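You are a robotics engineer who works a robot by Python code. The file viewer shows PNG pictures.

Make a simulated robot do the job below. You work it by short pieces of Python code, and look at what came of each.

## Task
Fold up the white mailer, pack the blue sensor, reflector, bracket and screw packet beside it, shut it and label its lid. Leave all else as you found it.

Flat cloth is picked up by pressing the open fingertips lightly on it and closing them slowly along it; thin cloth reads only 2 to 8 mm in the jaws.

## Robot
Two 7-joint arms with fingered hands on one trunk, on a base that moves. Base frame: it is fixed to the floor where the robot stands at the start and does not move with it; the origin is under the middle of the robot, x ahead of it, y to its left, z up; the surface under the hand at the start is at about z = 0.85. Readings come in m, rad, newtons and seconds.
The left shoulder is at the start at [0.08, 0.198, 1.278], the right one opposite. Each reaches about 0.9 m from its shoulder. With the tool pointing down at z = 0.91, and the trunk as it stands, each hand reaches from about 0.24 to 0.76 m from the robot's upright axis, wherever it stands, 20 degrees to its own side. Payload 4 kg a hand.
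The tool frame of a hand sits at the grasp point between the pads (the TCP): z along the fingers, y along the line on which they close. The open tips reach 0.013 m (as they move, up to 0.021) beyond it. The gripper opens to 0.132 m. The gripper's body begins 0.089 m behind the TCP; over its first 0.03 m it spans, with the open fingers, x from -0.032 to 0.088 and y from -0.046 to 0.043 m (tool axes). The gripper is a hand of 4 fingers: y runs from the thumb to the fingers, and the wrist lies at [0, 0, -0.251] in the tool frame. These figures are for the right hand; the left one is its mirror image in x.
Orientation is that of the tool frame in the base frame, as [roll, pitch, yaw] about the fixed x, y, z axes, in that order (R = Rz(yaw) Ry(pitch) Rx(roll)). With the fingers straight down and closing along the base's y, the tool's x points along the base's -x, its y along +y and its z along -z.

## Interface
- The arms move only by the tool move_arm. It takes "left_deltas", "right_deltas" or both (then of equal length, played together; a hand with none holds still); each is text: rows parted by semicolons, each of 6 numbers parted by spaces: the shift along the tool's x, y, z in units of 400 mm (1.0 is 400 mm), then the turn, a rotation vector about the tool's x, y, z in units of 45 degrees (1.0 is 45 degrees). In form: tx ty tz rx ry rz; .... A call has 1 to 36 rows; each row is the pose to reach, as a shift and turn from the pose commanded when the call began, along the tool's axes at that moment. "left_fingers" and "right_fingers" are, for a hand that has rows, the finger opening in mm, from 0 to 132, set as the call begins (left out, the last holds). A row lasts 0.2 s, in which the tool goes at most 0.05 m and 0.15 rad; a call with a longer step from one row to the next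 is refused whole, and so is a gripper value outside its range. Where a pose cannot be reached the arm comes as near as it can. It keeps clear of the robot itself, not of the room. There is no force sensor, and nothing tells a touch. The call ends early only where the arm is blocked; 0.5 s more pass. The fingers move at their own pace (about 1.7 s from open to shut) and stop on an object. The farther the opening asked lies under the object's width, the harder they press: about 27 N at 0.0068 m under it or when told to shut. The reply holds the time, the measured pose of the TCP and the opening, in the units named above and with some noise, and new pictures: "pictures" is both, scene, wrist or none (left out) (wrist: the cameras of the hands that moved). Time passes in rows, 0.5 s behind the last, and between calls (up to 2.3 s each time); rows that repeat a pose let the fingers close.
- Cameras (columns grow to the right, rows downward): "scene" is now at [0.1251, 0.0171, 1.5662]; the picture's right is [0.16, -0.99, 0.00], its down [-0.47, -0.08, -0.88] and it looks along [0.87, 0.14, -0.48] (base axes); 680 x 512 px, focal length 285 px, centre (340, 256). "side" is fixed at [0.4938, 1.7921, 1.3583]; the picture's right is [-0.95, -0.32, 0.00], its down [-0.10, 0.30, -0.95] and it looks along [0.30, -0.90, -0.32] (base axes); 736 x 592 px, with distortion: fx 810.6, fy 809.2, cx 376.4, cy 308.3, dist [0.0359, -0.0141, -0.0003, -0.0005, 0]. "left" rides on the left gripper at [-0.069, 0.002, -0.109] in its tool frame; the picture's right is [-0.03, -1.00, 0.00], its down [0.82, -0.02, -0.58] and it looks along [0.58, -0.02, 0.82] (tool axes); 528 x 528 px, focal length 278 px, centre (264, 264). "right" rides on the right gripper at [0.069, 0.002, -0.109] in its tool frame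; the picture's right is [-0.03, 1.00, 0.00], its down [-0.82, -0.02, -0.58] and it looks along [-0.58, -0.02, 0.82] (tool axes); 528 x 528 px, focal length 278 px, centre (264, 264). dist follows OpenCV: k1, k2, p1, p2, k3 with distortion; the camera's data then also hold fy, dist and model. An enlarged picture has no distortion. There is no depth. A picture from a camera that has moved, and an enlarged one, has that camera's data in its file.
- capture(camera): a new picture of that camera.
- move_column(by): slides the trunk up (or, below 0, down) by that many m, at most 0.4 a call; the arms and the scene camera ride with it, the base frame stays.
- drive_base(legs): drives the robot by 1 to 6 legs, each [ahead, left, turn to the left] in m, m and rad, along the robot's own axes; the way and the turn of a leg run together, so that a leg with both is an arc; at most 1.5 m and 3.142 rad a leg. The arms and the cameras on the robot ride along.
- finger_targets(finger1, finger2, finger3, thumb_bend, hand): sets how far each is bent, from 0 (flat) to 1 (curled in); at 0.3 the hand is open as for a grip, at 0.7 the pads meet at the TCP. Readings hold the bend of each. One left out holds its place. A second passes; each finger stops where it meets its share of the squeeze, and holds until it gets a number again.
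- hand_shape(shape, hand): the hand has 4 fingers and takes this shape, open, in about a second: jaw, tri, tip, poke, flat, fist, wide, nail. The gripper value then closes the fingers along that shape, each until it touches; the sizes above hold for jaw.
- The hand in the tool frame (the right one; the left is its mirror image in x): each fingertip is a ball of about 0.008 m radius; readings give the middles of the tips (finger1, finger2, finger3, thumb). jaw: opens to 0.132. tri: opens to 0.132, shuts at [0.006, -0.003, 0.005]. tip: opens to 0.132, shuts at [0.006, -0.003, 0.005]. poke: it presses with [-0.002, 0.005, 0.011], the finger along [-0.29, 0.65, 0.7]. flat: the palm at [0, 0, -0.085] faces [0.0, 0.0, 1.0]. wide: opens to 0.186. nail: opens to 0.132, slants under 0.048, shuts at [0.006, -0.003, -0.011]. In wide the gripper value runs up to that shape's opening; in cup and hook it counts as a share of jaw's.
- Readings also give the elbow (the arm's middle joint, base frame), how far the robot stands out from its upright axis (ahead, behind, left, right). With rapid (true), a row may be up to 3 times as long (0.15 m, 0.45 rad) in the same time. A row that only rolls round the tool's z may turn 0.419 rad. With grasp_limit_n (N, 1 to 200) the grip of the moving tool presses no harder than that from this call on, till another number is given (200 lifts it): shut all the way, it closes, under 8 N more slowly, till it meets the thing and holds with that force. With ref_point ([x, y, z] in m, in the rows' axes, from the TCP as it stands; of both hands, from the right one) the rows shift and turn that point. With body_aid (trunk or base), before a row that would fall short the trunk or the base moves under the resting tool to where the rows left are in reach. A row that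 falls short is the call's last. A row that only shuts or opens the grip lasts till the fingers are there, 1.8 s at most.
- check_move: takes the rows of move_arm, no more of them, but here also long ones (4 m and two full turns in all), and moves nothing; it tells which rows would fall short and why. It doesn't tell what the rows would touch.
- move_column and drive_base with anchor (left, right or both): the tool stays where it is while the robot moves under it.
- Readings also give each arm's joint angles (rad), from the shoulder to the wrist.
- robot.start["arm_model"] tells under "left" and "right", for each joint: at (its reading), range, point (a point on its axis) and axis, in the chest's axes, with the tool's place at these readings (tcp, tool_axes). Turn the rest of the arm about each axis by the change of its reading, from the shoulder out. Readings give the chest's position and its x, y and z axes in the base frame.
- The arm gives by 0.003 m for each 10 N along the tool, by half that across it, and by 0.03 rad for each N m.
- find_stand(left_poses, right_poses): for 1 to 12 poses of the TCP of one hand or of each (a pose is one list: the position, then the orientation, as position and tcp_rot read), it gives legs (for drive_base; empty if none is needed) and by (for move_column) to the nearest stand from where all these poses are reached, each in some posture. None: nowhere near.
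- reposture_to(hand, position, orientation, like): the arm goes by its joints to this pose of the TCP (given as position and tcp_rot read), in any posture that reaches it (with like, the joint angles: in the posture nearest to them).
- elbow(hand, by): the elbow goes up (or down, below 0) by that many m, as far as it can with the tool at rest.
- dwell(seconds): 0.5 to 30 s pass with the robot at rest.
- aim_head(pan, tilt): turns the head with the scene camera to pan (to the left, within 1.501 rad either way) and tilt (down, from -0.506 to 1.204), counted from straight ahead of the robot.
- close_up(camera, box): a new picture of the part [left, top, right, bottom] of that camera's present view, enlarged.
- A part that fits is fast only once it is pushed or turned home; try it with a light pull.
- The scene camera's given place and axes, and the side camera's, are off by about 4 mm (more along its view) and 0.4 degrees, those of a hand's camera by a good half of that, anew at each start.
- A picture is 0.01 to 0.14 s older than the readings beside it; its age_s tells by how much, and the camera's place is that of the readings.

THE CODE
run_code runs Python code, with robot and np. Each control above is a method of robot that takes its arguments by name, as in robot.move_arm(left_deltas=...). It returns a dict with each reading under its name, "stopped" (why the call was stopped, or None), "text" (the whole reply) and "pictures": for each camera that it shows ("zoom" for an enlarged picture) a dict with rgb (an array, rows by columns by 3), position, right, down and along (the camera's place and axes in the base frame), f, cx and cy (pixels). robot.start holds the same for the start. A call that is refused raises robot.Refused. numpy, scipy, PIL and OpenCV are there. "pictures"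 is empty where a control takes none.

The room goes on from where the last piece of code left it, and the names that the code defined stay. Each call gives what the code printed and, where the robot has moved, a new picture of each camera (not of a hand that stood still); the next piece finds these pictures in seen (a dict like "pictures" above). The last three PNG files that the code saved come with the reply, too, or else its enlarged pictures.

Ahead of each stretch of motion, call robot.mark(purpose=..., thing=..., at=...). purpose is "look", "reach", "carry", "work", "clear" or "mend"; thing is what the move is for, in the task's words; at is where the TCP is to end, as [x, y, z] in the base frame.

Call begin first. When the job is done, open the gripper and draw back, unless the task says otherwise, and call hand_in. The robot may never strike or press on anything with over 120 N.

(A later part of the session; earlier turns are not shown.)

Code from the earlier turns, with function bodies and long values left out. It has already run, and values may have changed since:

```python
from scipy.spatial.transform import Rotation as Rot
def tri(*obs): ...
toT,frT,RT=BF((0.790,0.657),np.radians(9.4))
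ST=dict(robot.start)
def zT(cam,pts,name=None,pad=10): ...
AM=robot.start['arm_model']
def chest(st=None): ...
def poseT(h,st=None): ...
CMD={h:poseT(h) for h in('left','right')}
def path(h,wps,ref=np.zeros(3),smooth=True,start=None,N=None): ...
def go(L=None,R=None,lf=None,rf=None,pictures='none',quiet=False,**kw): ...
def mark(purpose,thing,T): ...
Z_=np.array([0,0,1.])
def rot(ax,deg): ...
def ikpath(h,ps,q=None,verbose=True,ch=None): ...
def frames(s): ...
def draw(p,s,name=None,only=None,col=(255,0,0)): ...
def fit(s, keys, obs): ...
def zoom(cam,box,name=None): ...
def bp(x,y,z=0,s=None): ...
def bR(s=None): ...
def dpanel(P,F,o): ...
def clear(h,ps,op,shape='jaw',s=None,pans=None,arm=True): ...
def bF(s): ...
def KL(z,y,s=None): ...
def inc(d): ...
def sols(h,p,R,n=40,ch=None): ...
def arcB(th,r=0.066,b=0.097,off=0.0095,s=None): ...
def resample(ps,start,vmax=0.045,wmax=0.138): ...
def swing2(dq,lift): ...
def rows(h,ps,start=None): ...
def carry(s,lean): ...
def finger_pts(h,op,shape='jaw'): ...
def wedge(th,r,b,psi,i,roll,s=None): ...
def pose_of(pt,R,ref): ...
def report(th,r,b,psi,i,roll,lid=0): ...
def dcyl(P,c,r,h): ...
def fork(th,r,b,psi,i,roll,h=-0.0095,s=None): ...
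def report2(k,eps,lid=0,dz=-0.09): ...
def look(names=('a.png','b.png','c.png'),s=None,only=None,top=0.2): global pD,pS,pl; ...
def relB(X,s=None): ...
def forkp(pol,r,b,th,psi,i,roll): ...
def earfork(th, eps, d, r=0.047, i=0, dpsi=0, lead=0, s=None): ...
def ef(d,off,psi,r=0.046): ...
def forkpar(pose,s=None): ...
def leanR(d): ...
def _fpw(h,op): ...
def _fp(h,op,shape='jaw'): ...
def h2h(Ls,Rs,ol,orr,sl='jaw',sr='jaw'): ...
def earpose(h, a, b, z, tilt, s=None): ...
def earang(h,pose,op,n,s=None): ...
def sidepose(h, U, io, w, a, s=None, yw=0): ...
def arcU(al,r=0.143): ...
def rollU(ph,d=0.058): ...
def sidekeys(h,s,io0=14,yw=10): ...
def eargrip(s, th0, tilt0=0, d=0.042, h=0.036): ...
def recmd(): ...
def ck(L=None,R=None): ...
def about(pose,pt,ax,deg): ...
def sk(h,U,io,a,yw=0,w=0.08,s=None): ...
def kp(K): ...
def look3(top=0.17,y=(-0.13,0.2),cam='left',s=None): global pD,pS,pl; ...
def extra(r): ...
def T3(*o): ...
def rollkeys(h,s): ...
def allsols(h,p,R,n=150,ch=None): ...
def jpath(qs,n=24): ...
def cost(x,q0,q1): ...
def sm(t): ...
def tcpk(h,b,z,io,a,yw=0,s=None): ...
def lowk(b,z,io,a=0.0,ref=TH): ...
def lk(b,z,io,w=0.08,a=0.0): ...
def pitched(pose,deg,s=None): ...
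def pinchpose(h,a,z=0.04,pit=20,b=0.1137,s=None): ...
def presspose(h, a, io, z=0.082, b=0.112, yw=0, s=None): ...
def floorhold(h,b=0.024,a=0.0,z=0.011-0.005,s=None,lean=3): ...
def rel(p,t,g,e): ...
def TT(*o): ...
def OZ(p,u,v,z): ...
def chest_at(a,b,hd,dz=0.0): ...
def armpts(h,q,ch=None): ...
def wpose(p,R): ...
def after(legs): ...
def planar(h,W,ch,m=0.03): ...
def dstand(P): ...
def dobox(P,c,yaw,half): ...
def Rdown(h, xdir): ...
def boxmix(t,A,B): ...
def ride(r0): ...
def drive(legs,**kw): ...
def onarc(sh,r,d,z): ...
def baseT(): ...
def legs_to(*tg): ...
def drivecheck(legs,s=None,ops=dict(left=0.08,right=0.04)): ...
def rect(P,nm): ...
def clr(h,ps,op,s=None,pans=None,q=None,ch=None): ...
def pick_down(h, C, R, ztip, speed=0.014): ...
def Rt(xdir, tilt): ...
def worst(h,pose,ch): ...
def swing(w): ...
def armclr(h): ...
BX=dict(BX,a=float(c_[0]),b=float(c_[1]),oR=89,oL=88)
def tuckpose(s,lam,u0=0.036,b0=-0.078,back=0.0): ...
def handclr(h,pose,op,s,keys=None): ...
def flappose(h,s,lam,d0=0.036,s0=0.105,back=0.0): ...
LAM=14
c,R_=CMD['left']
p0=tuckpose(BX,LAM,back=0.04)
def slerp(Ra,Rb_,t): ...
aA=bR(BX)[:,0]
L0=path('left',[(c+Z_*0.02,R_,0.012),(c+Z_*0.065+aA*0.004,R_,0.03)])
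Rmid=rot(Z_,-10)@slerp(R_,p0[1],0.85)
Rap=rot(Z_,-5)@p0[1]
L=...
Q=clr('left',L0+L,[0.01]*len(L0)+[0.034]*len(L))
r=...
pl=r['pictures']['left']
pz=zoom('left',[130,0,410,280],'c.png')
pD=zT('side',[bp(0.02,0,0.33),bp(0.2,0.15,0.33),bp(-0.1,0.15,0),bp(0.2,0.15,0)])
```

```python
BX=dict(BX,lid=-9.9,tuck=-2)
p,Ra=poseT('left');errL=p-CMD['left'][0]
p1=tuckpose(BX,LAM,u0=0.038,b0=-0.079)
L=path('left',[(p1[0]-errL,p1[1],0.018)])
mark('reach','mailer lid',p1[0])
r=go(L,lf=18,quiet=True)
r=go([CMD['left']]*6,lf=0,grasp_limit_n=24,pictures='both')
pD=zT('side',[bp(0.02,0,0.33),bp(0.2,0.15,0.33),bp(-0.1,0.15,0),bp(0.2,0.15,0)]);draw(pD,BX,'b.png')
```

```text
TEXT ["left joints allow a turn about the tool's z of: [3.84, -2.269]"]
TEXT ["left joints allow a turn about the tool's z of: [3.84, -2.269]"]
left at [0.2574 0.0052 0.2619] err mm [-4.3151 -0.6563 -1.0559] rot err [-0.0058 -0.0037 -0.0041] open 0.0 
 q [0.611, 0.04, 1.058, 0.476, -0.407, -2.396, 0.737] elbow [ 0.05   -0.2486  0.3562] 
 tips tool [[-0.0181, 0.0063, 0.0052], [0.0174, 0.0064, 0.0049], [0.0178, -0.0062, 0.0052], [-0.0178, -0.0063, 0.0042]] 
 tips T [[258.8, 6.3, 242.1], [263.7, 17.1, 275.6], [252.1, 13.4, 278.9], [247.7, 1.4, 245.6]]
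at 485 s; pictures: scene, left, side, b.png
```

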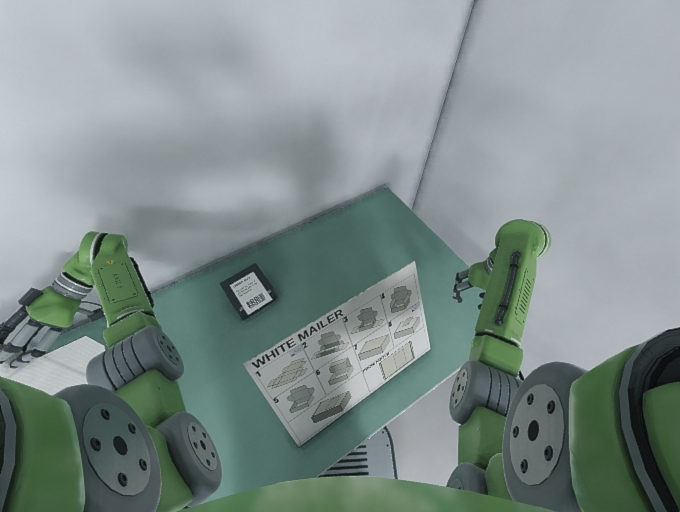

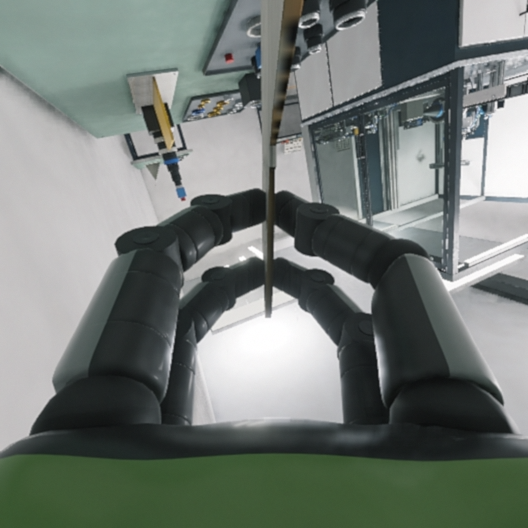

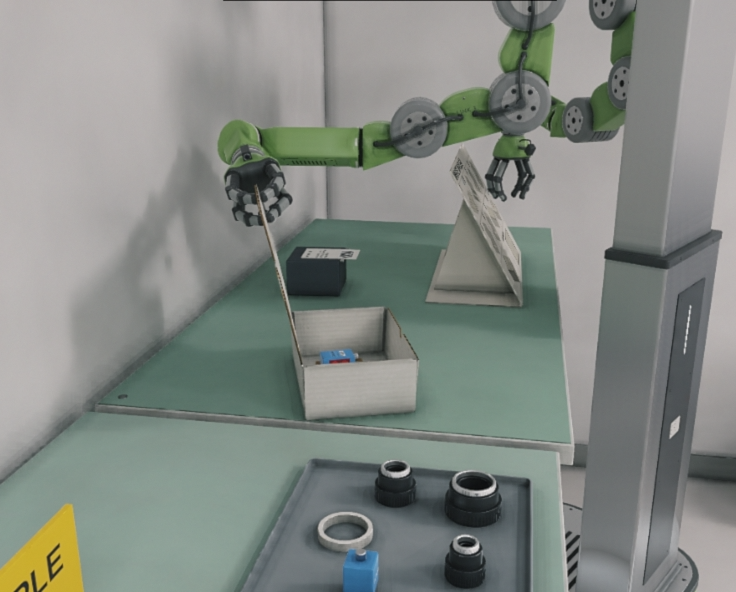

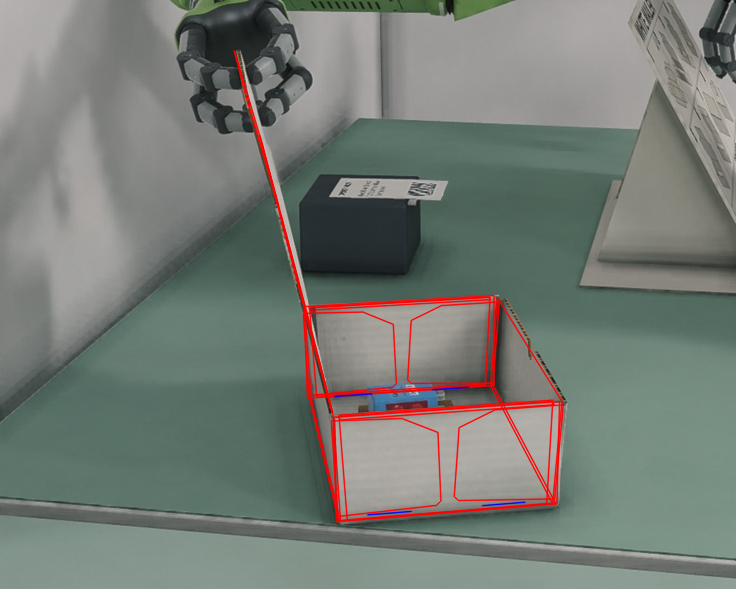

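```python
pl2=r['pictures']['left']
X,e=tri((pl2,273,167),(pz,265,275));Fl=frames(BX)['lid'];print('crease corner in lid frame',((toT(X)-Fl[:3,3])@Fl[:3,:3]).round(4),e)
from scipy.optimize import brentq
def online(p,u,v,F,yv):
    d=RT.T@(np.array(p['along'])+np.array(p['right'])*(u-p['cx'])/p['f']+np.array(p['down'])*(v-p['cy'])/p['f']);o=toT(p['position'])
    o=(o-F[:3,3])@F[:3,:3];d=d@F[:3,:3];return o+d*(yv-o[1])/d[1]
print(online(pl2,273,167,Fl,-0.1023),online(pz,265,275,Fl,-0.1023))
S0=dict(BX);F0=frames(S0)['tuck'];C0=CMD['left'];errL=poseT('left')[0]-C0[0]
def follow(F0,F1,pose,err):
    M=F1@np.linalg.inv(F0);return M[:3,:3]@(pose[0]+err)+M[:3,3]-err,M[:3,:3]@pose[1]
def tuckstate(tau):return dict(S0,tuck=tau,lid=S0['lid']+19*min(max(tau+2,0)/47,1))
LT=[follow(F0,frames(tuckstate(t))['tuck'],C0,errL) for t in np.linspace(-2,42,10)[1:]]
Q=clr('left',LT,0.003,s=tuckstate(42),pans=['front','gR']);ck(LT)
mark('work','mailer lid',LT[-1][0])
r=go(LT,pictures='both')
pD=zT('side',[bp(-0.02,0,0.33),bp(0.2,0.15,0.33),bp(-0.1,0.15,0),bp(0.2,0.15,0)]);draw(pD,tuckstate(42),'b.png')
```

```text
crease corner in lid frame [ 0.15   -0.1055  0.0024] [0.0011, 0.0011]
[ 0.1491 -0.1023  0.0029] [ 0.1509 -0.1023  0.0017]
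left 9 rows, ik err 0.0 q2 min -0.54 end [ 0.51 -0.54  1.18  0.98 -0.65 -2.18  1.59] {'arm-stand': '39@8'}
9 rows: every row is in reach
TEXT ["left joints allow a turn about the tool's z of: [4.712, -1.396]"]
left at [ 0.1785 -0.0207  0.2521] err mm [-5.0571  1.8286 -1.0681] rot err [-0.0027  0.0074  0.0036] open 0.0 
 q [0.51, -0.562, 1.175, 1.019, -0.644, -2.187, 1.585] elbow [-0.0874 -0.2637  0.3138] 
 tips tool [[-0.0176, 0.0056, 0.0054], [0.0188, 0.0069, 0.0054], [0.0173, -0.0056, 0.0051], [-0.0175, -0.0077, 0.0049]] 
 tips T [[194.4, -13.8, 243.8], [167.8, -14.3, 268.6], [161.0, -17.4, 258.5], [186.0, -17.4, 234.1]]
at 487 s; pictures: scene, left, side, b.png
```

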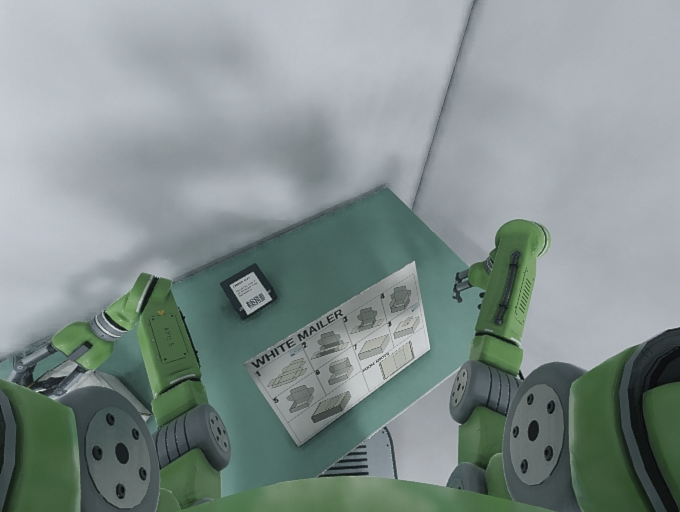

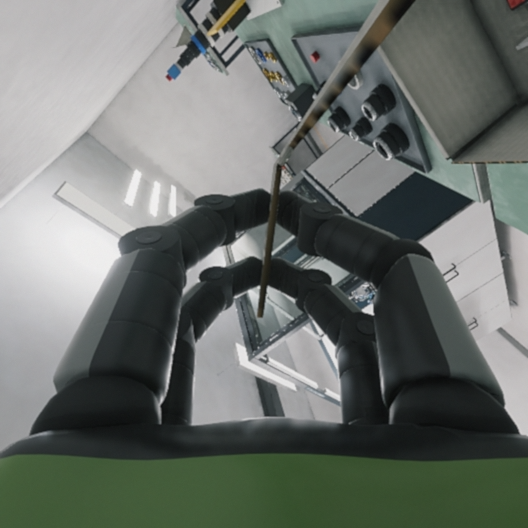

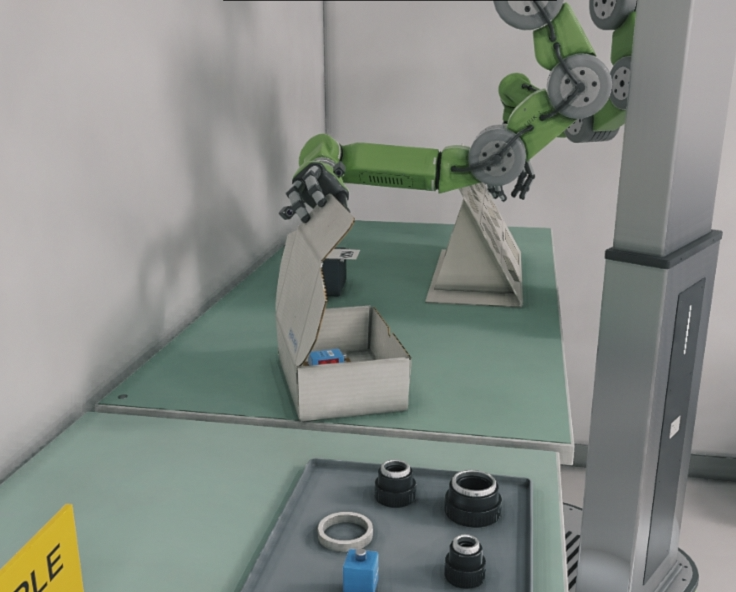

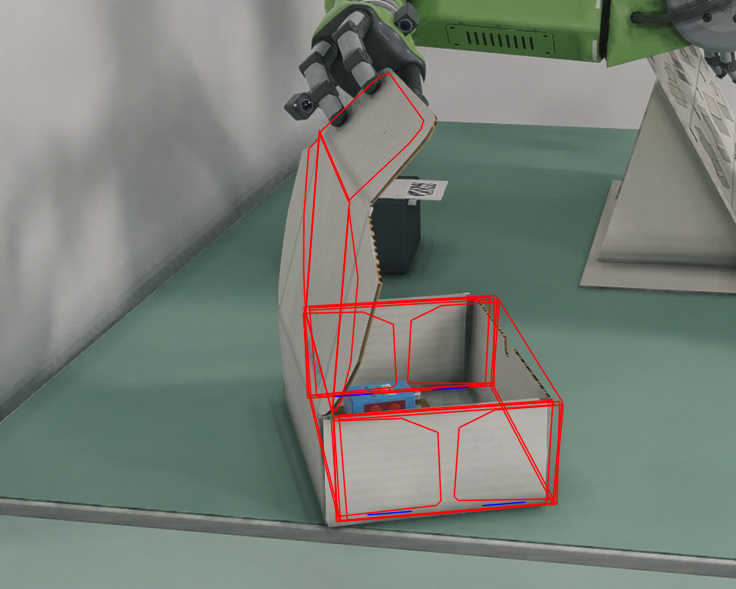

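```python
pD=zT('side',[bp(-0.02,0,0.30),bp(0.2,0.15,0.3),bp(-0.1,0.15,0),bp(0.2,0.15,0)],'a.png')
pz=zoom('left',[240,0,528,288],'b.png')
```

```text
at 487 s; pictures: a.png, b.png
```

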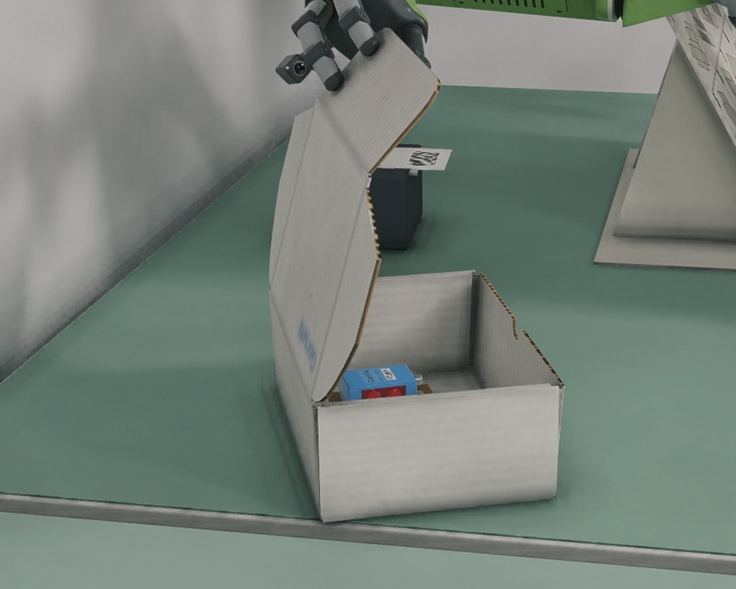

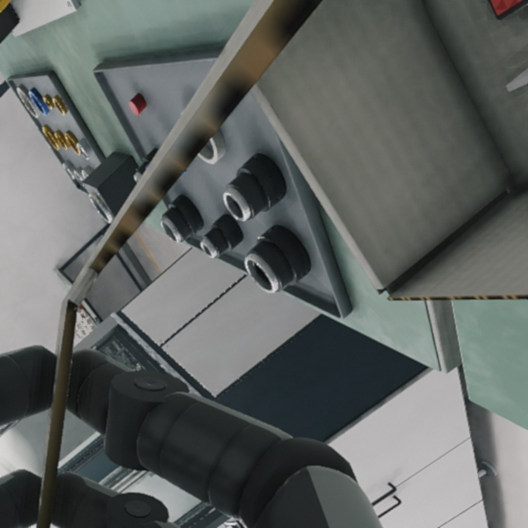

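```python
obs=[(pD,323,522,'base',0.0766,0.117,-0.0015),(pD,556,497,'base',-0.0766,0.117,-0.0015),(pD,560,388,'oL',0.079,0.078,-0.0015),(pD,318,407,'oL',0.079,-0.078,-0.0015),(pD,480,274,'front',0.0777,0.115,0),(pD,563,385,'front',0.0777,-0.115,0),
(pD,369,175,'tuck',0,0.1023,0),(pD,437,92,'tuck',0.06,0.1,0),(pD,380,259,'fL',0.07,-0.118,0),(pD,357,347,'fL',0.07,-0.062,0),(pD,270,289,'back',0.0777,-0.115,-0.0015),
(pz,72,303,'tuck',0,-0.1023,0),(pz,388,297,'front',0.0777,-0.115,0),(pz,46,528,'tuck',0.039,-0.1023,0)]
S1=fit(tuckstate(42),['a','b','yaw','pitch','roll','z','lid','tuck'],obs[:-1])
S2=fit(tuckstate(42),['a','b','yaw','lid','tuck'],obs[:-1])
draw(pD,S1,'a.png');draw(pz,S1,'b.png')
```

```text
{'a': 0.131, 'b': 0.0484, 'yaw': 23.1322, 'pitch': -0.7042, 'roll': -0.2065, 'z': 0.0021, 'lid': 16.7759, 'tuck': 25.6957} res mm [0.8 2.  0.6 0.6 0.4 0.8 1.1 4.1 0.8 0.5 2.1 1.2 3. ]
{'a': 0.1303, 'b': 0.0471, 'yaw': 23.0219, 'lid': 17.4891, 'tuck': 25.4988} res mm [0.2 0.9 1.3 0.7 0.3 0.8 0.6 5.  0.6 1.1 1.8 2.9 3.6]
at 487 s; pictures: a.png, b.png
```

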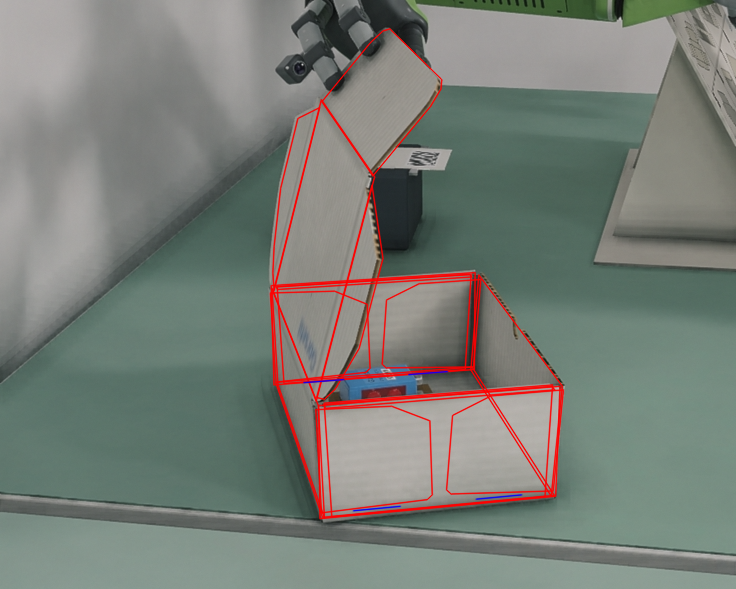

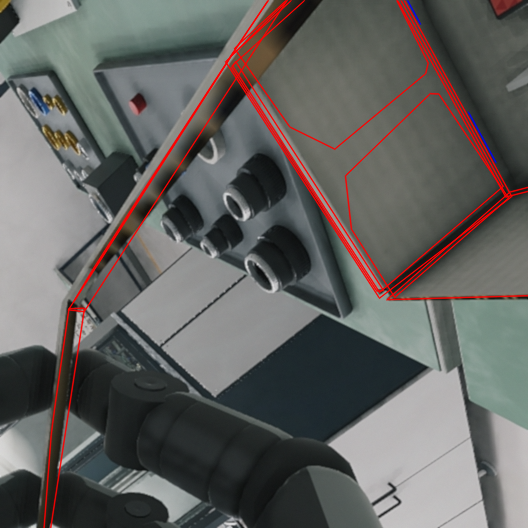

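```python
S1=dict(S1,pitch=0,roll=0,z=0.0015);F1=frames(S1)['tuck'];C1=CMD['left'];errL=poseT('left')[0]-C1[0]
LT=[]
for t in np.linspace(0,1,7)[1:]:
    s=dict(S1,tuck=S1['tuck']+26*t,lid=S1['lid']-4.5*t);ps=follow(F1,frames(s)['tuck'],C1,errL)
    LT.append((ps[0]-frames(s)['lid'][:3,0]*0.0022*min(1,3*t),ps[1]))
S2=s;Q=clr('left',LT,0.003,s=s,pans=['front','gR'])
mark('work','mailer lid',LT[-1][0])
r=go(LT,pictures='both')
pD=zT('side',[bp(-0.02,0,0.30),bp(0.2,0.15,0.3),bp(-0.1,0.15,0),bp(0.2,0.15,0)],'c.png');draw(pD,S2,'a.png')
pz=zoom('left',[240,0,528,288]);draw(pz,S2,'b.png')
```

```text
left 6 rows, ik err 0.0 q2 min -0.53 end [ 0.5  -0.5   1.06  1.   -0.77 -2.12  1.97] {'arm-stand': '36@5'}
TEXT ["left joints allow a turn about the tool's z of: [5.236, -1.047]"]
left at [ 0.183  -0.0206  0.2414] err mm [-3.1459  0.8971 -1.091 ] rot err [-0.0055  0.0062  0.0027] open 0.0 
 q [0.501, -0.518, 1.058, 1.023, -0.764, -2.128, 1.963] elbow [-0.0895 -0.2626  0.2984] 
 tips tool [[-0.0176, 0.0056, 0.0054], [0.0188, 0.0069, 0.0054], [0.0173, -0.0056, 0.0051], [-0.0175, -0.0077, 0.0049]] 
 tips T [[200.6, -13.0, 240.0], [167.2, -16.2, 254.1], [164.3, -17.8, 241.9], [196.0, -14.9, 227.7]]
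at 489 s; pictures: scene, left, side, c.png, a.png, b.png
```

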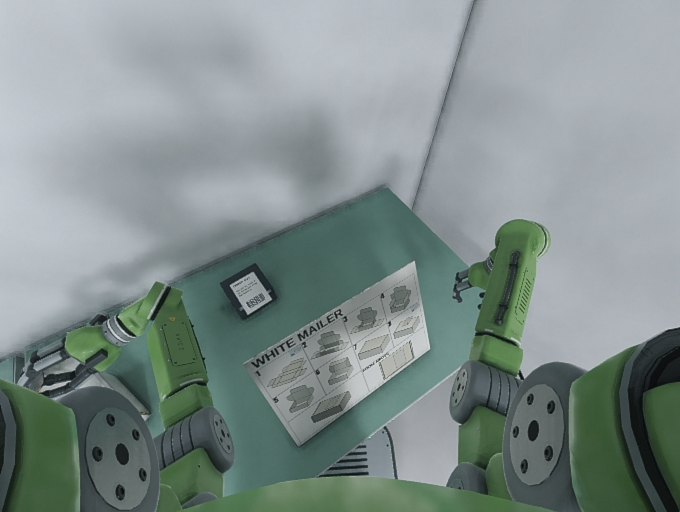

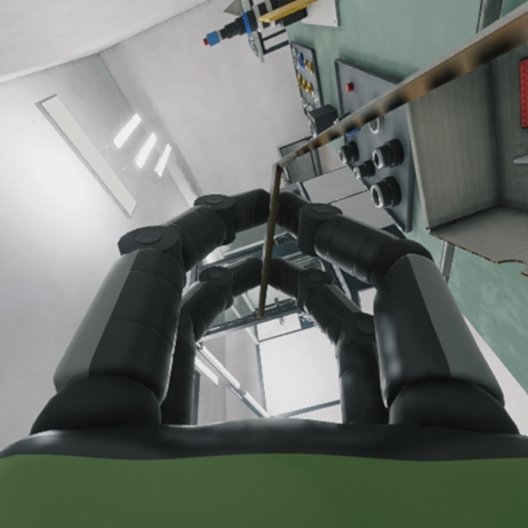

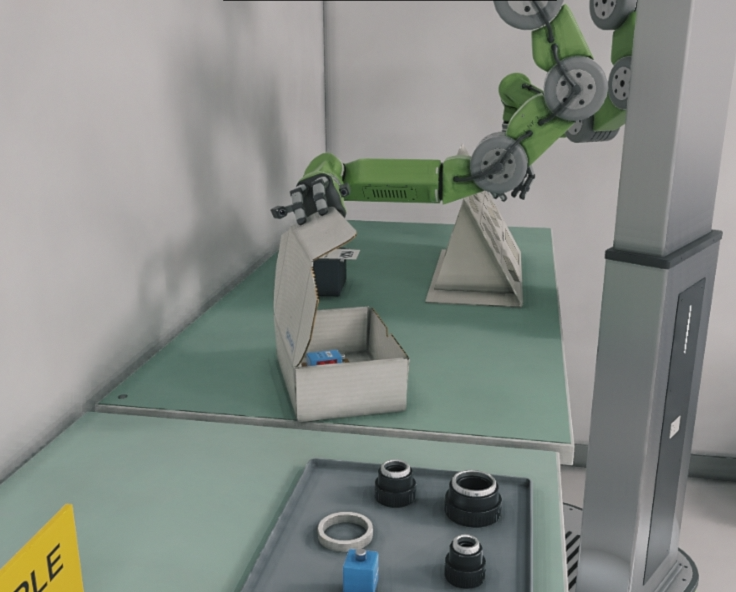

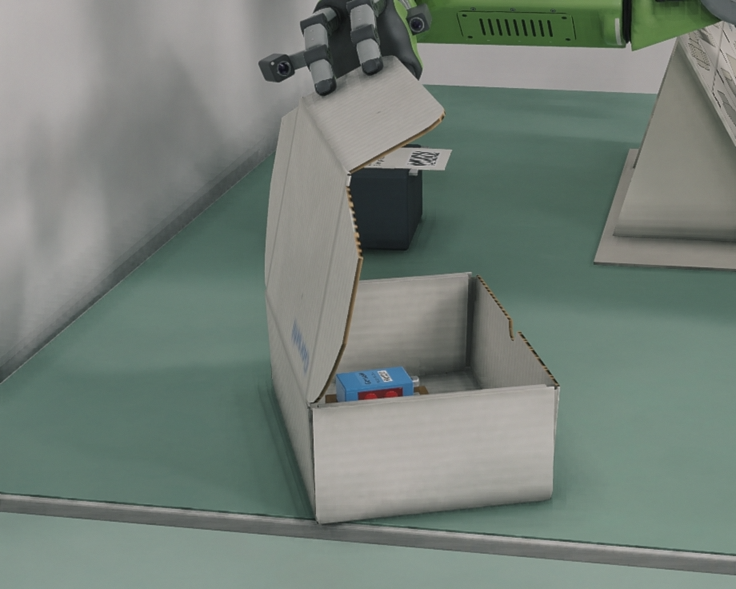

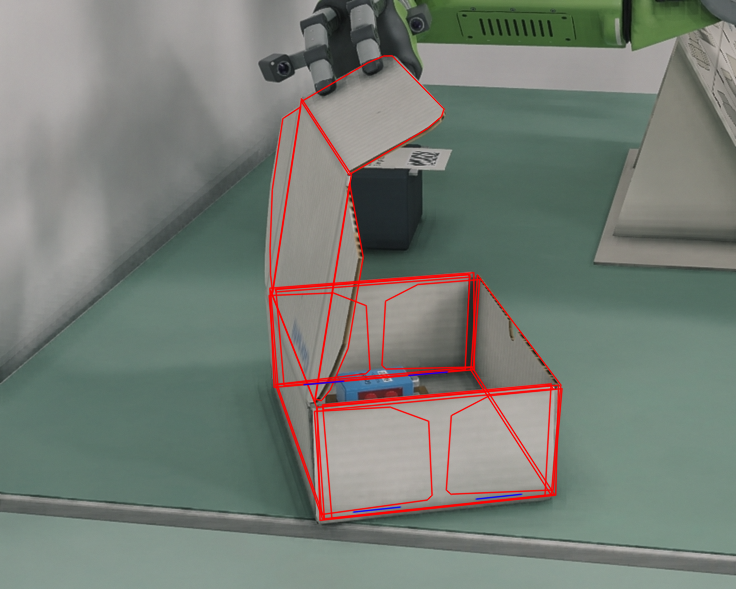

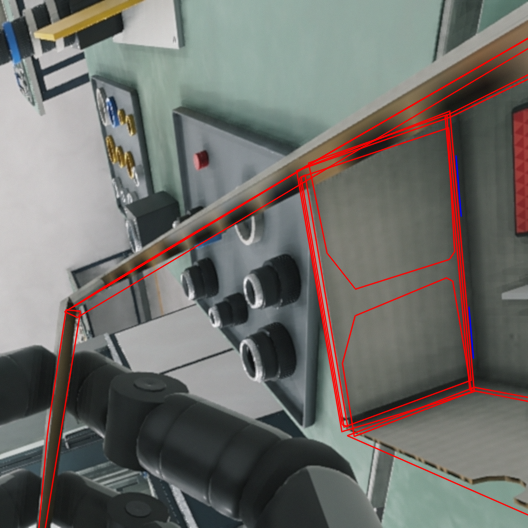

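```python
F2=frames(S2)['tuck'];C2=CMD['left'];errL=poseT('left')[0]-C2[0]
LT=[]
for t in np.linspace(0,1,6)[1:]:
    s=dict(S2,tuck=S2['tuck']+23*t);ps=follow(F2,frames(s)['tuck'],C2,errL);LT.append((ps[0]-Z_*0.0004*t,ps[1]))
S3=s;Q=clr('left',LT,0.003,s=s,pans=['front','gR'])
mark('work','mailer lid',LT[-1][0])
r=go(LT,pictures='both');armclr('left')
pD=zT('side',[bp(-0.02,0,0.30),bp(0.2,0.15,0.3),bp(-0.1,0.15,0),bp(0.2,0.15,0)]);draw(pD,S3,'a.png')
```

```text
left 5 rows, ik err 0.0 q2 min -0.49 end [ 0.49 -0.43  0.91  0.98 -0.86 -2.13  2.44] {'arm-stand': '35@1'}
TEXT ["left joints allow a turn about the tool's z of: [5.76, -0.524]"]
left at [ 0.1801 -0.0238  0.2296] err mm [-2.6128 -0.9223  1.2122] rot err [-0.0048  0.0018  0.0006] open 0.0 
 q [0.49, -0.452, 0.906, 1.014, -0.857, -2.142, 2.438] elbow [-0.0905 -0.2627  0.2853] 
 tips tool [[-0.0176, 0.0056, 0.0054], [0.0188, 0.0069, 0.0054], [0.0173, -0.0056, 0.0051], [-0.0175, -0.0077, 0.0049]] 
 tips T [[196.8, -16.6, 235.9], [160.7, -21.0, 236.2], [162.5, -20.6, 223.7], [197.1, -16.5, 222.6]]
arm-stand mm 35.0 trunk [-0.83, 0.01]
at 490 s; pictures: scene, left, side, a.png
```

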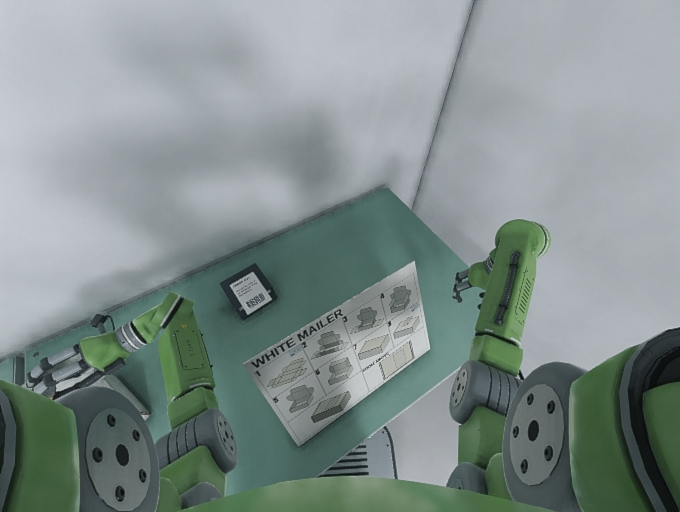

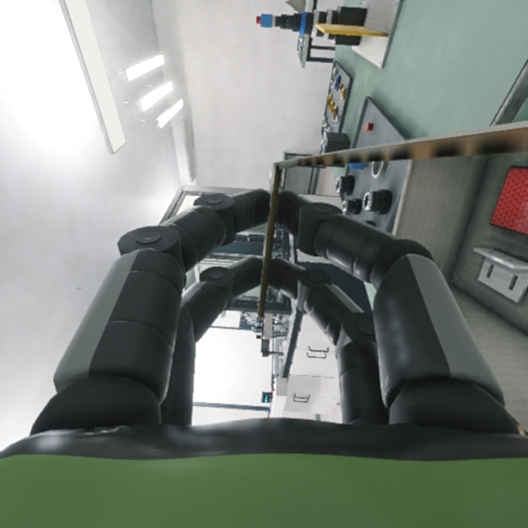

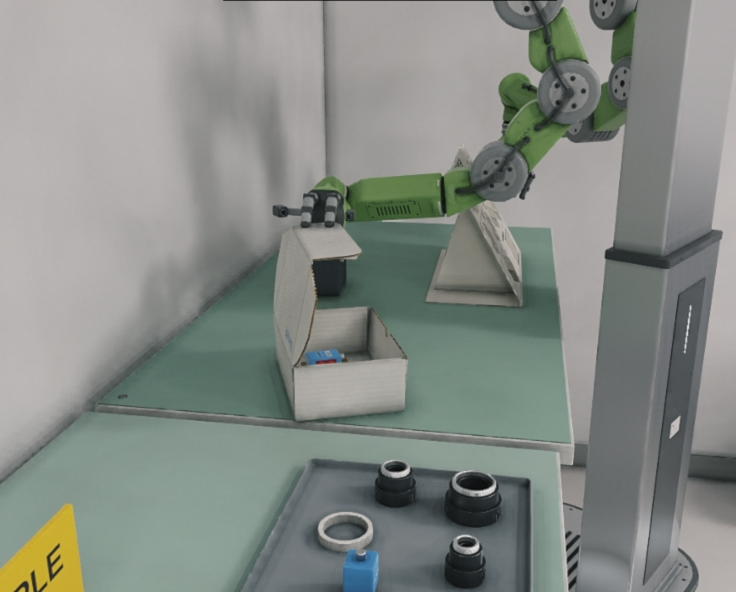

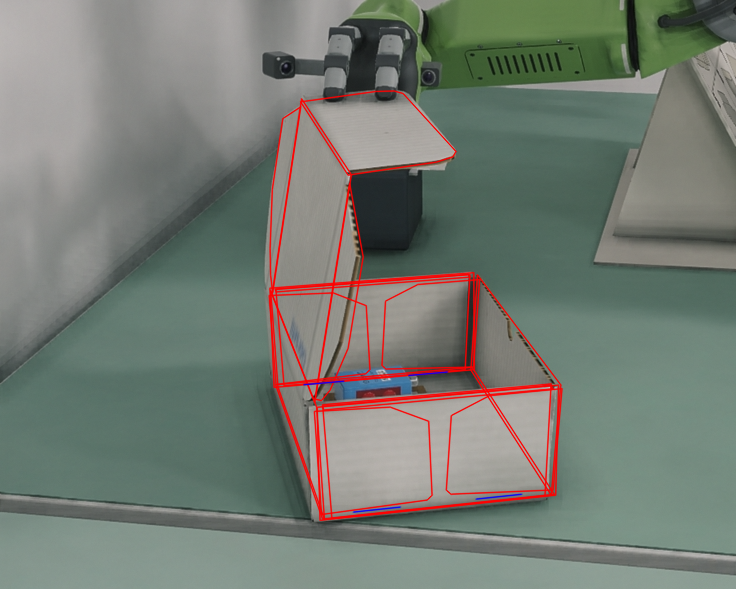

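```python
S3=dict(S3,a=S3['a']+0.004,b=S3['b']+0.002,lid=S3['lid']+1.7,tuck=S3['tuck']-1.7)
F3=frames(S3)['tuck'];C3=CMD['left'];errL=poseT('left')[0]-C3[0]
LT=[]
for t in np.linspace(0,1,6)[1:]:
    s=dict(S3,tuck=S3['tuck']-33*t,lid=S3['lid']-15*t);ps=follow(F3,frames(s)['tuck'],C3,errL);LT.append((ps[0]+Z_*0.002*t,ps[1]))
S4=dict(s,tuck=s['tuck']+5);Q=clr('left',LT,0.003,s=s,pans=['front','gR'])
mark('clear','mailer lid',LT[-1][0]-LT[-1][1][:,2]*0.06)
r=go(LT,quiet=True)
r=go([CMD['left']]*2,lf=40,pictures='both')
pD=zT('side',[bp(-0.02,0,0.30),bp(0.2,0.15,0.3),bp(-0.1,0.15,0),bp(0.2,0.15,0)],'c.png');draw(pD,S4,'a.png')
```

```text
left 5 rows, ik err 0.0001 q2 min -0.44 end [ 0.56 -0.3   1.1   0.84 -0.67 -2.12  1.48] {'arm-stand': '37@1'}
Traceback (most recent call last):
  File "code280", line 9, in <module>
    r=go(LT,quiet=True)
  File "code11", line 47, in go
    r=upd(robot.move_arm(**kk))
          ~~~~~~~~~~~~~~^^^^^^
Refused: row 1 steps farther than a row can; nothing moved
at 490 s; pictures: scene, side
```

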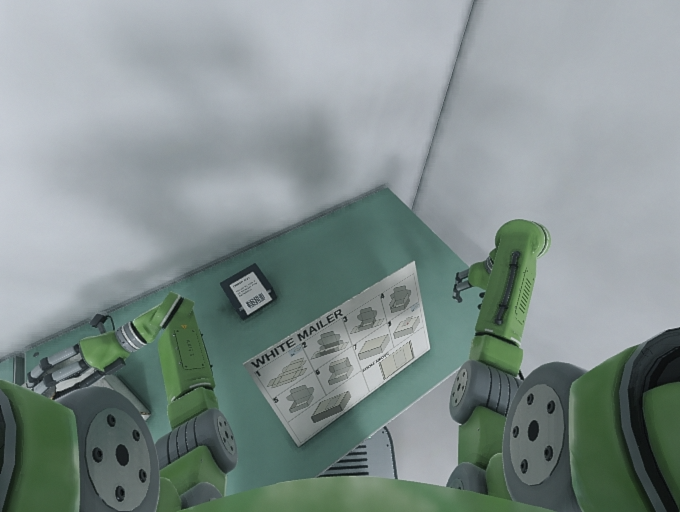

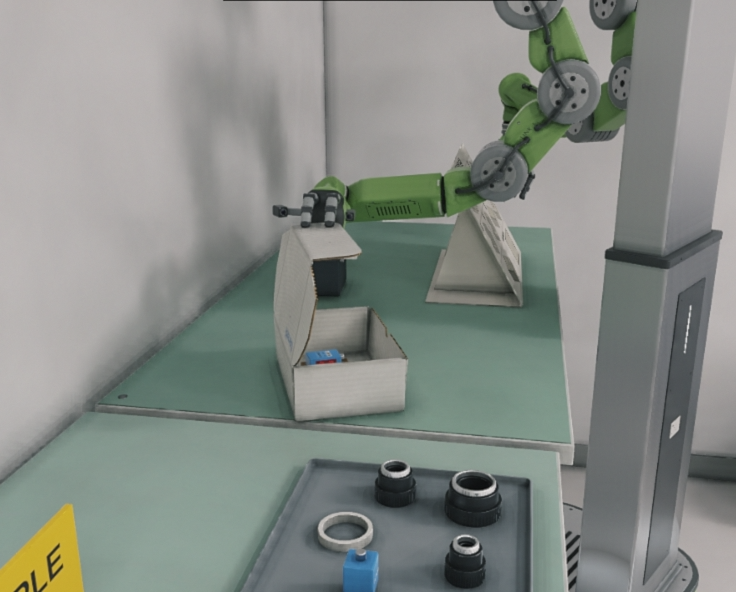

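```python
LT=[]
for t in np.linspace(0,1,8)[1:]:
    s=dict(S3,tuck=S3['tuck']-33*t,lid=S3['lid']-14*t);ps=follow(F3,frames(s)['tuck'],C3,errL);LT.append((ps[0]+Z_*0.002*t,ps[1]))
S4=dict(s,tuck=s['tuck']+5);Q=clr('left',LT,0.003,s=s,pans=['front','gR'])
r=go(LT,quiet=True)
r=go([CMD['left']]*2,lf=40,pictures='both')
pD=zT('side',[bp(-0.02,0,0.30),bp(0.2,0.15,0.3),bp(-0.1,0.15,0),bp(0.2,0.15,0)],'c.png');draw(pD,S4,'a.png')
```

```text
left 7 rows, ik err 0.0 q2 min -0.44 end [ 0.56 -0.32  1.1   0.85 -0.68 -2.12  1.5 ] {'arm-stand': '37@0'}
TEXT ["left joints allow a turn about the tool's z of: [4.712, -1.571]"]
TEXT ["left joints allow a turn about the tool's z of: [4.712, -1.571]"]
left at [ 0.2251 -0.002   0.2569] err mm [-4.7075  0.8189 -1.3205] rot err [-0.0054 -0.      0.    ] open 0.0406 
 q [0.564, -0.346, 1.108, 0.871, -0.672, -2.115, 1.496] elbow [-0.0371 -0.2567  0.3215] 
 tips tool [[-0.0183, 0.0272, 0.0051], [0.0176, 0.0281, 0.0054], [0.0183, -0.0277, 0.0054], [-0.0182, -0.0277, 0.0056]] 
 tips T [[255.6, 9.7, 262.9], [229.8, 10.1, 287.9], [192.5, -3.6, 248.7], [219.2, -3.3, 223.8]]
at 494 s; pictures: scene, left, side, c.png, a.png
```

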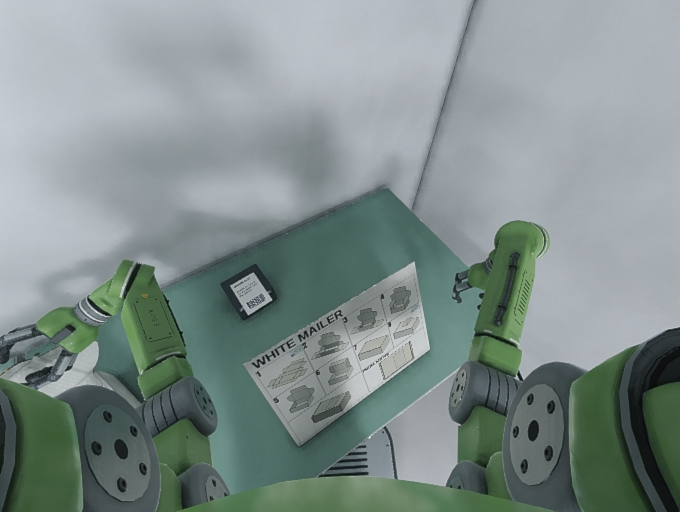

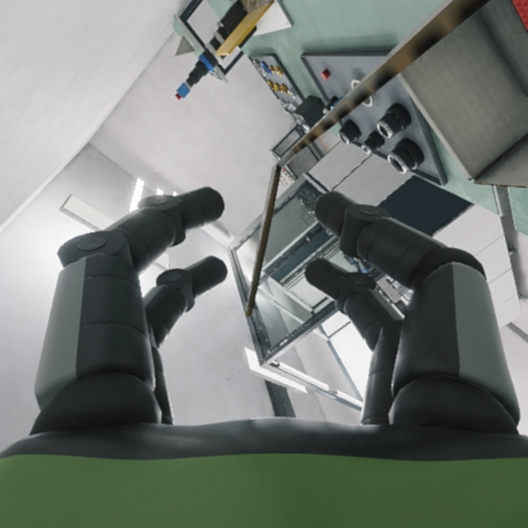

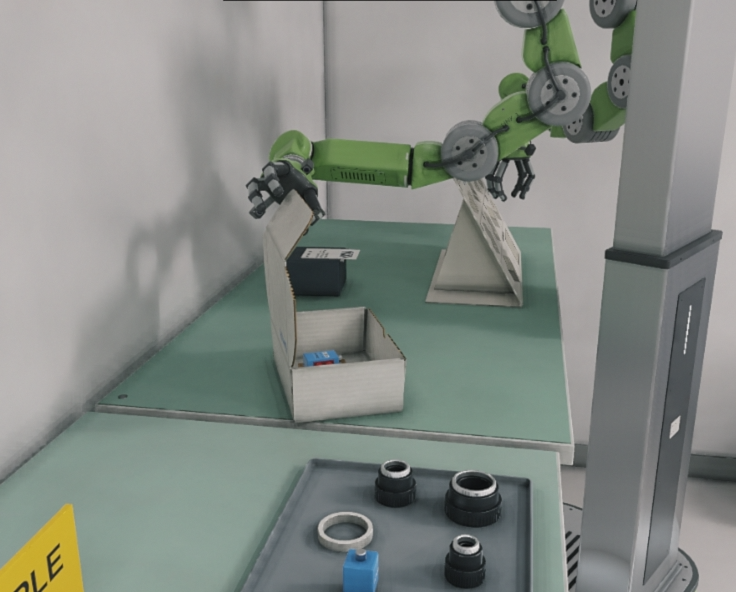

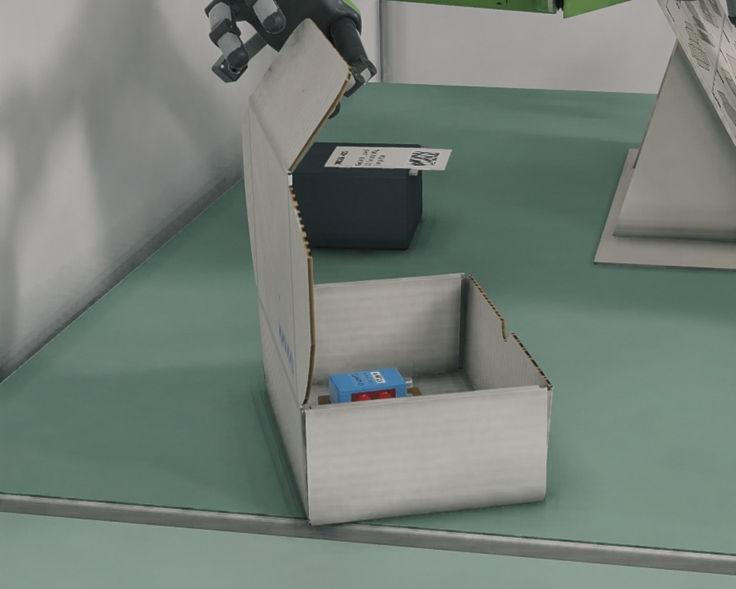

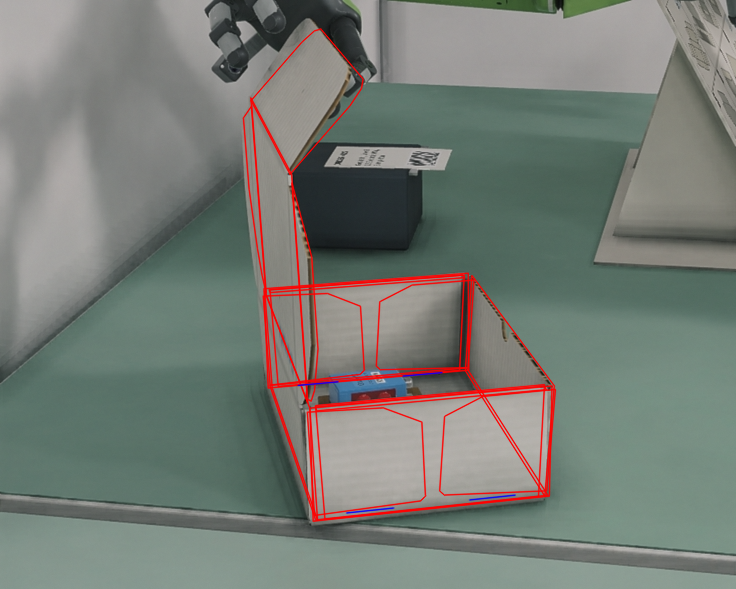

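```python
pl=r['pictures']['left']
obs=[(pD,311,525,'base',0.0766,0.117,-0.0015),(pD,545,500,'base',-0.0766,0.117,-0.0015),(pD,548,389,'oL',0.079,0.078,-0.0015),(pD,306,411,'oL',0.079,-0.078,-0.0015),(pD,469,277,'front',0.0777,0.115,0),(pD,551,387,'front',0.0777,-0.115,0),
(pD,290,172,'tuck',0,0.1023,0),(pD,348,77,'tuck',0.06,0.1,0),(pD,310,257,'fL',0.07,-0.118,0),(pD,313,346,'fL',0.07,-0.062,0),(pl,278,165,'tuck',0,-0.1023,0),(pl,248.5,315,'tuck',0.068,-0.095,0),(pl,472,181,'front',0.0777,-0.115,0)]
BX=fit(S4,['a','b','yaw','lid','tuck'],obs)
c,C=chest();print('chest z',c[2],'trunk',ST['trunk travel left (down, up)'])
```

```text
{'a': 0.1382, 'b': 0.055, 'yaw': 23.3763, 'lid': 2.197, 'tuck': 33.3788} res mm [1.5 2.1 0.4 1.4 1.3 0.3 1.  7.3 0.9 2.8 2.7 1.4 5.6]
chest z 1.4239 trunk [-0.83, 0.01]
at 494 s; pictures: none, as the robot has not moved
```

```python
BX=dict(BX,tuck=35)
print(np.array(AM['left']['range']).round(2).tolist(),np.array(AM['right']['range']).round(2).tolist())
def seqB(h,lam,s=None,fmax=101,lid1=55):
    s=s or BX;out=[]
    for f in np.linspace(0,fmax,14):out.append(flappose(h,dict(s,fL=f,fR=f),lam))
    for l in np.linspace(s['lid'],lid1,9)[1:]:out.append(flappose(h,dict(s,fL=fmax,fR=fmax,lid=l),lam))
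    return out
for lam in(28,35):
  for Dst in(0.50,0.54,0.58):
    for dz in(0,-0.08):
        st=bp(-Dst,0);ch=chest_at(st[0],st[1],BX['yaw'],dz)
        ps=seqB('left',lam)
        for q0 in sols('left',*ps[0],n=16,ch=ch):
            Q=ikpath('left',ps,q=q0,verbose=False,ch=ch)
            if Q[:,7].max()<0.003:print(lam,Dst,dz,'err',Q[:,7].max().round(4),'start',Q[0,:7].round(2),'mid',Q[13,:7].round(2),'end',Q[-1,:7].round(2),'q2min',Q[:,1].min().round(2),'step',np.abs(np.diff(Q[:,:7],axis=0)).max().round(2))
```

```text
[[-1.87, 1.87], [-1.15, 2.16], [-0.45, 1.66], [0.03, 2.57], [-2.86, 2.86], [-2.86, 2.86], [-3.0, 3.0]] [[-1.87, 1.87], [-1.15, 2.16], [-0.45, 1.66], [0.03, 2.57], [-2.86, 2.86], [-2.86, 2.86], [-3.0, 3.0]]
28 0.5 0 err 0.0001 start [ 0.13  0.2   0.93  0.68  1.37 -2.34 -2.28] mid [-0.33 -0.45  1.24  1.16  0.34 -1.83 -0.51] end [-0.69 -0.63  0.42  1.52 -1.36 -0.9   0.59] q2min -0.8 step 0.3
28 0.5 -0.08 err 0.0001 start [ 0.13  0.24  1.04  0.71  1.65 -2.66 -1.94] mid [-0.33 -0.36  1.27  1.26  0.52 -2.17 -0.38] end [-0.69 -0.7   0.44  1.82 -1.1  -0.93  0.25] q2min -0.78 step 0.28
28 0.5 -0.08 err 0.0002 start [ 0.13  0.26  0.99  0.75  2.54  2.69 -1.04] mid [-0.33 -0.11  0.84  1.59  1.98  2.41  1.05] end [-0.69 -0.49  0.04  2.06  1.59  0.94  2.83] q2min -0.51 step 0.31
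28 0.54 0 err 0.0002 start [ 0.12  0.41  0.99  0.23  1.19 -2.07 -2.52] mid [-0.3  -0.43  1.62  0.56  0.23 -1.56 -0.61] end [-0.58 -0.69  0.75  1.21 -1.49 -0.77  0.63] q2min -0.95 step 0.31
28 0.54 -0.08 err 0.0001 start [ 0.12  0.44  1.01  0.41  1.42 -2.4  -2.2 ] mid [-0.3  -0.32  1.5   0.86  0.41 -1.94 -0.5 ] end [-0.58 -0.75  0.73  1.56 -1.15 -0.79  0.21] q2min -0.87 step 0.3
28 0.54 -0.08 err 0.0002 start [ 0.12  0.57  0.51  0.95  2.5   2.75 -1.06] mid [-0.3   0.22  0.41  1.73  1.94  2.47  0.97] end [-0.58 -0.29 -0.15  2.09  1.71  0.82  2.75] q2min -0.29 step 0.35
28 0.58 0 err 0.0002 start [ 0.11  0.69  0.54  0.41  1.19 -2.08 -2.51] mid [-0.27 -0.12  1.15  0.85  0.31 -1.72 -0.6 ] end [-0.49 -0.42  0.39  1.39 -1.41 -0.67  0.45] q2min -0.59 step 0.37
28 0.58 -0.08 err 0.0002 start [ 0.11  0.72  0.87  0.1   1.24 -2.15 -2.44] mid [-0.27 -0.17  1.61  0.45  0.33 -1.75 -0.59] end [-0.49 -0.74  0.92  1.33 -1.19 -0.68  0.2 ] q2min -0.87 step 0.31
28 0.58 -0.08 err 0.0002 start [ 0.11  0.7   0.79  0.27  2.84  2.24 -0.81] mid [-0.27 -0.01  1.09  1.03  2.24  2.06  1.27] end [-0.49 -0.48  0.42  1.68  1.75  0.72  2.78] q2min -0.53 step 0.34
35 0.5 0 err 0.0002 start [ 0.18  0.36  0.49  1.04  1.63 -2.5  -2.12] mid [-0.37 -0.23  0.64  1.69  0.3  -1.89 -0.48] end [-0.72 -0.37 -0.01  1.66 -1.51 -1.    0.78] q2min -0.51 step 0.31
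35 0.5 -0.08 err 0.0002 start [ 0.18  0.21  1.31  0.29  1.53 -2.38 -2.26] mid [-0.37 -0.68  1.64  1.05  0.24 -1.78 -0.51] end [-0.72 -0.83  0.72  1.52 -1.4  -0.97  0.59] q2min -1.04 step 0.26
35 0.54 0 err 0.0001 start [ 0.17  0.57  0.33  0.91  1.52 -2.37 -2.26] mid [-0.33 -0.08  0.58  1.58  0.3  -1.85 -0.53] end [-0.6  -0.27 -0.05  1.61 -1.59 -0.86  0.74] q2min -0.4 step 0.36
35 0.54 -0.08 err 0.0002 start [ 0.17  0.48  0.8   0.62  1.63 -2.5  -2.11] mid [-0.33 -0.27  1.15  1.28  0.35 -1.97 -0.5 ] end [-0.6  -0.53  0.35  1.7  -1.35 -0.83  0.41] q2min -0.65 step 0.31
35 0.58 0 err 0.0002 start [ 0.16  0.74  0.43  0.44  1.32 -2.08 -2.55] mid [-0.3  -0.18  1.04  1.05  0.2  -1.62 -0.61] end [-0.52 -0.3   0.21  1.38 -1.67 -0.76  0.76] q2min -0.52 step 0.38
35 0.58 -0.08 err 0.0002 start [ 0.16  0.74  0.53  0.55  1.52 -2.37 -2.24] mid [-0.3  -0.08  1.02  1.2   0.35 -1.93 -0.53] end [-0.51 -0.4   0.29  1.66 -1.34 -0.72  0.33] q2min -0.51 step 0.35
at 494 s; pictures: none, as the robot has not moved
```

```python
def stoppose(h,s,beta,yw=0,b=0.0,z=0.066,gap=0.0):
    B=bR(s);g=1 if h=='left' else -1
    zz=B@np.array([0,-g*np.sin(np.radians(beta)),-np.cos(np.radians(beta))]);xx=B@np.array([-g,0,0.])
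    R=rot(Z_,g*yw)@np.stack([xx,np.cross(zz,xx),zz],1)
    return bp(0.0885+gap,b,z,s)-R@[g*0.018,0,0.005],R
SC=dict(BX,lid=47,fL=88,fR=88,tuck=35)
for Dst in(0.50,0.53,0.56):
  for dz in(0,-0.08,-0.15):
    st=bp(-Dst,0);ch=chest_at(st[0],st[1],BX['yaw'],dz)
    for beta in(45,60):
        ps=stoppose('left',SC,beta,b=0.015);W=ps[0]-0.251*ps[1][:,2];Qs,D=planar('left',W,ch)
        print(Dst,dz,beta,round(D,3),[q.tolist() for q in sols('left',*ps,n=10,ch=ch)] if D<0.645 else '')
for beta in(45,60):print(handclr('left',stoppose('left',SC,beta,b=0.015),0.002,SC))
```

```text
0.5 0 45 0.623 [[0.0, 0.55, 0.39, 0.37, -2.84, 1.66, -2.26], [0.0, 0.59, 0.54, 0.06, 1.28, -1.55, 1.75]]
0.5 0 60 0.654 
0.5 -0.08 45 0.585 [[0.0, 0.36, 0.87, 0.22, 1.35, -1.8, 2.05]]
0.5 -0.08 60 0.611 [[0.08, 0.51, 0.69, 0.05, -2.65, 1.79, -2.44], [0.08, 0.48, 0.49, 0.43, 1.65, -1.89, 1.99]]
0.5 -0.15 45 0.559 [[0.0, 0.31, 1.04, 0.29, 1.44, -1.98, 2.27]]
0.5 -0.15 60 0.579 [[0.08, 0.37, 0.97, 0.12, 1.67, -1.93, 2.06]]
0.53 0 45 0.649 
0.53 0 60 0.678 
0.53 -0.08 45 0.612 [[0.0, 0.59, 0.52, 0.37, 1.36, -1.82, 2.07]]
0.53 -0.08 60 0.637 [[0.07, 0.82, 0.28, 0.1, 1.59, -1.74, 1.75], [0.07, 0.78, 0.26, 0.21, -2.64, 1.78, -2.43]]
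0.53 -0.15 45 0.587 [[0.0, 0.53, 0.59, 0.59, 1.48, -2.06, 2.36]]
0.53 -0.15 60 0.607 [[0.07, 0.86, -0.24, 1.05, -2.79, 2.08, -2.22], [0.07, 0.69, 0.13, 0.82, 1.75, -2.06, 2.29]]
0.56 0 45 0.675 
0.56 0 60 0.703 
0.56 -0.08 45 0.64 [[0.0, 0.96, 0.21, 0.12, 1.3, -1.64, 1.86]]
0.56 -0.08 60 0.663 
0.56 -0.15 45 0.616 [[0.0, 0.74, 0.51, 0.31, 1.4, -1.91, 2.18]]
0.56 -0.15 60 0.635 [[0.07, 0.9, 0.33, 0.11, 1.63, -1.83, 1.92], [0.07, 0.87, 0.3, 0.21, -2.69, 1.87, -2.36]]
{'back': -3, 'lid': -2, 'eBL': 17, 'fL': 9, 'oL': 19, 'gL': 17, 'iL': 16}
{'back': -4, 'lid': -3, 'eBL': 3, 'fL': -1, 'oL': -1, 'gL': 1, 'iL': 3}
at 494 s; pictures: none, as the robot has not moved
```

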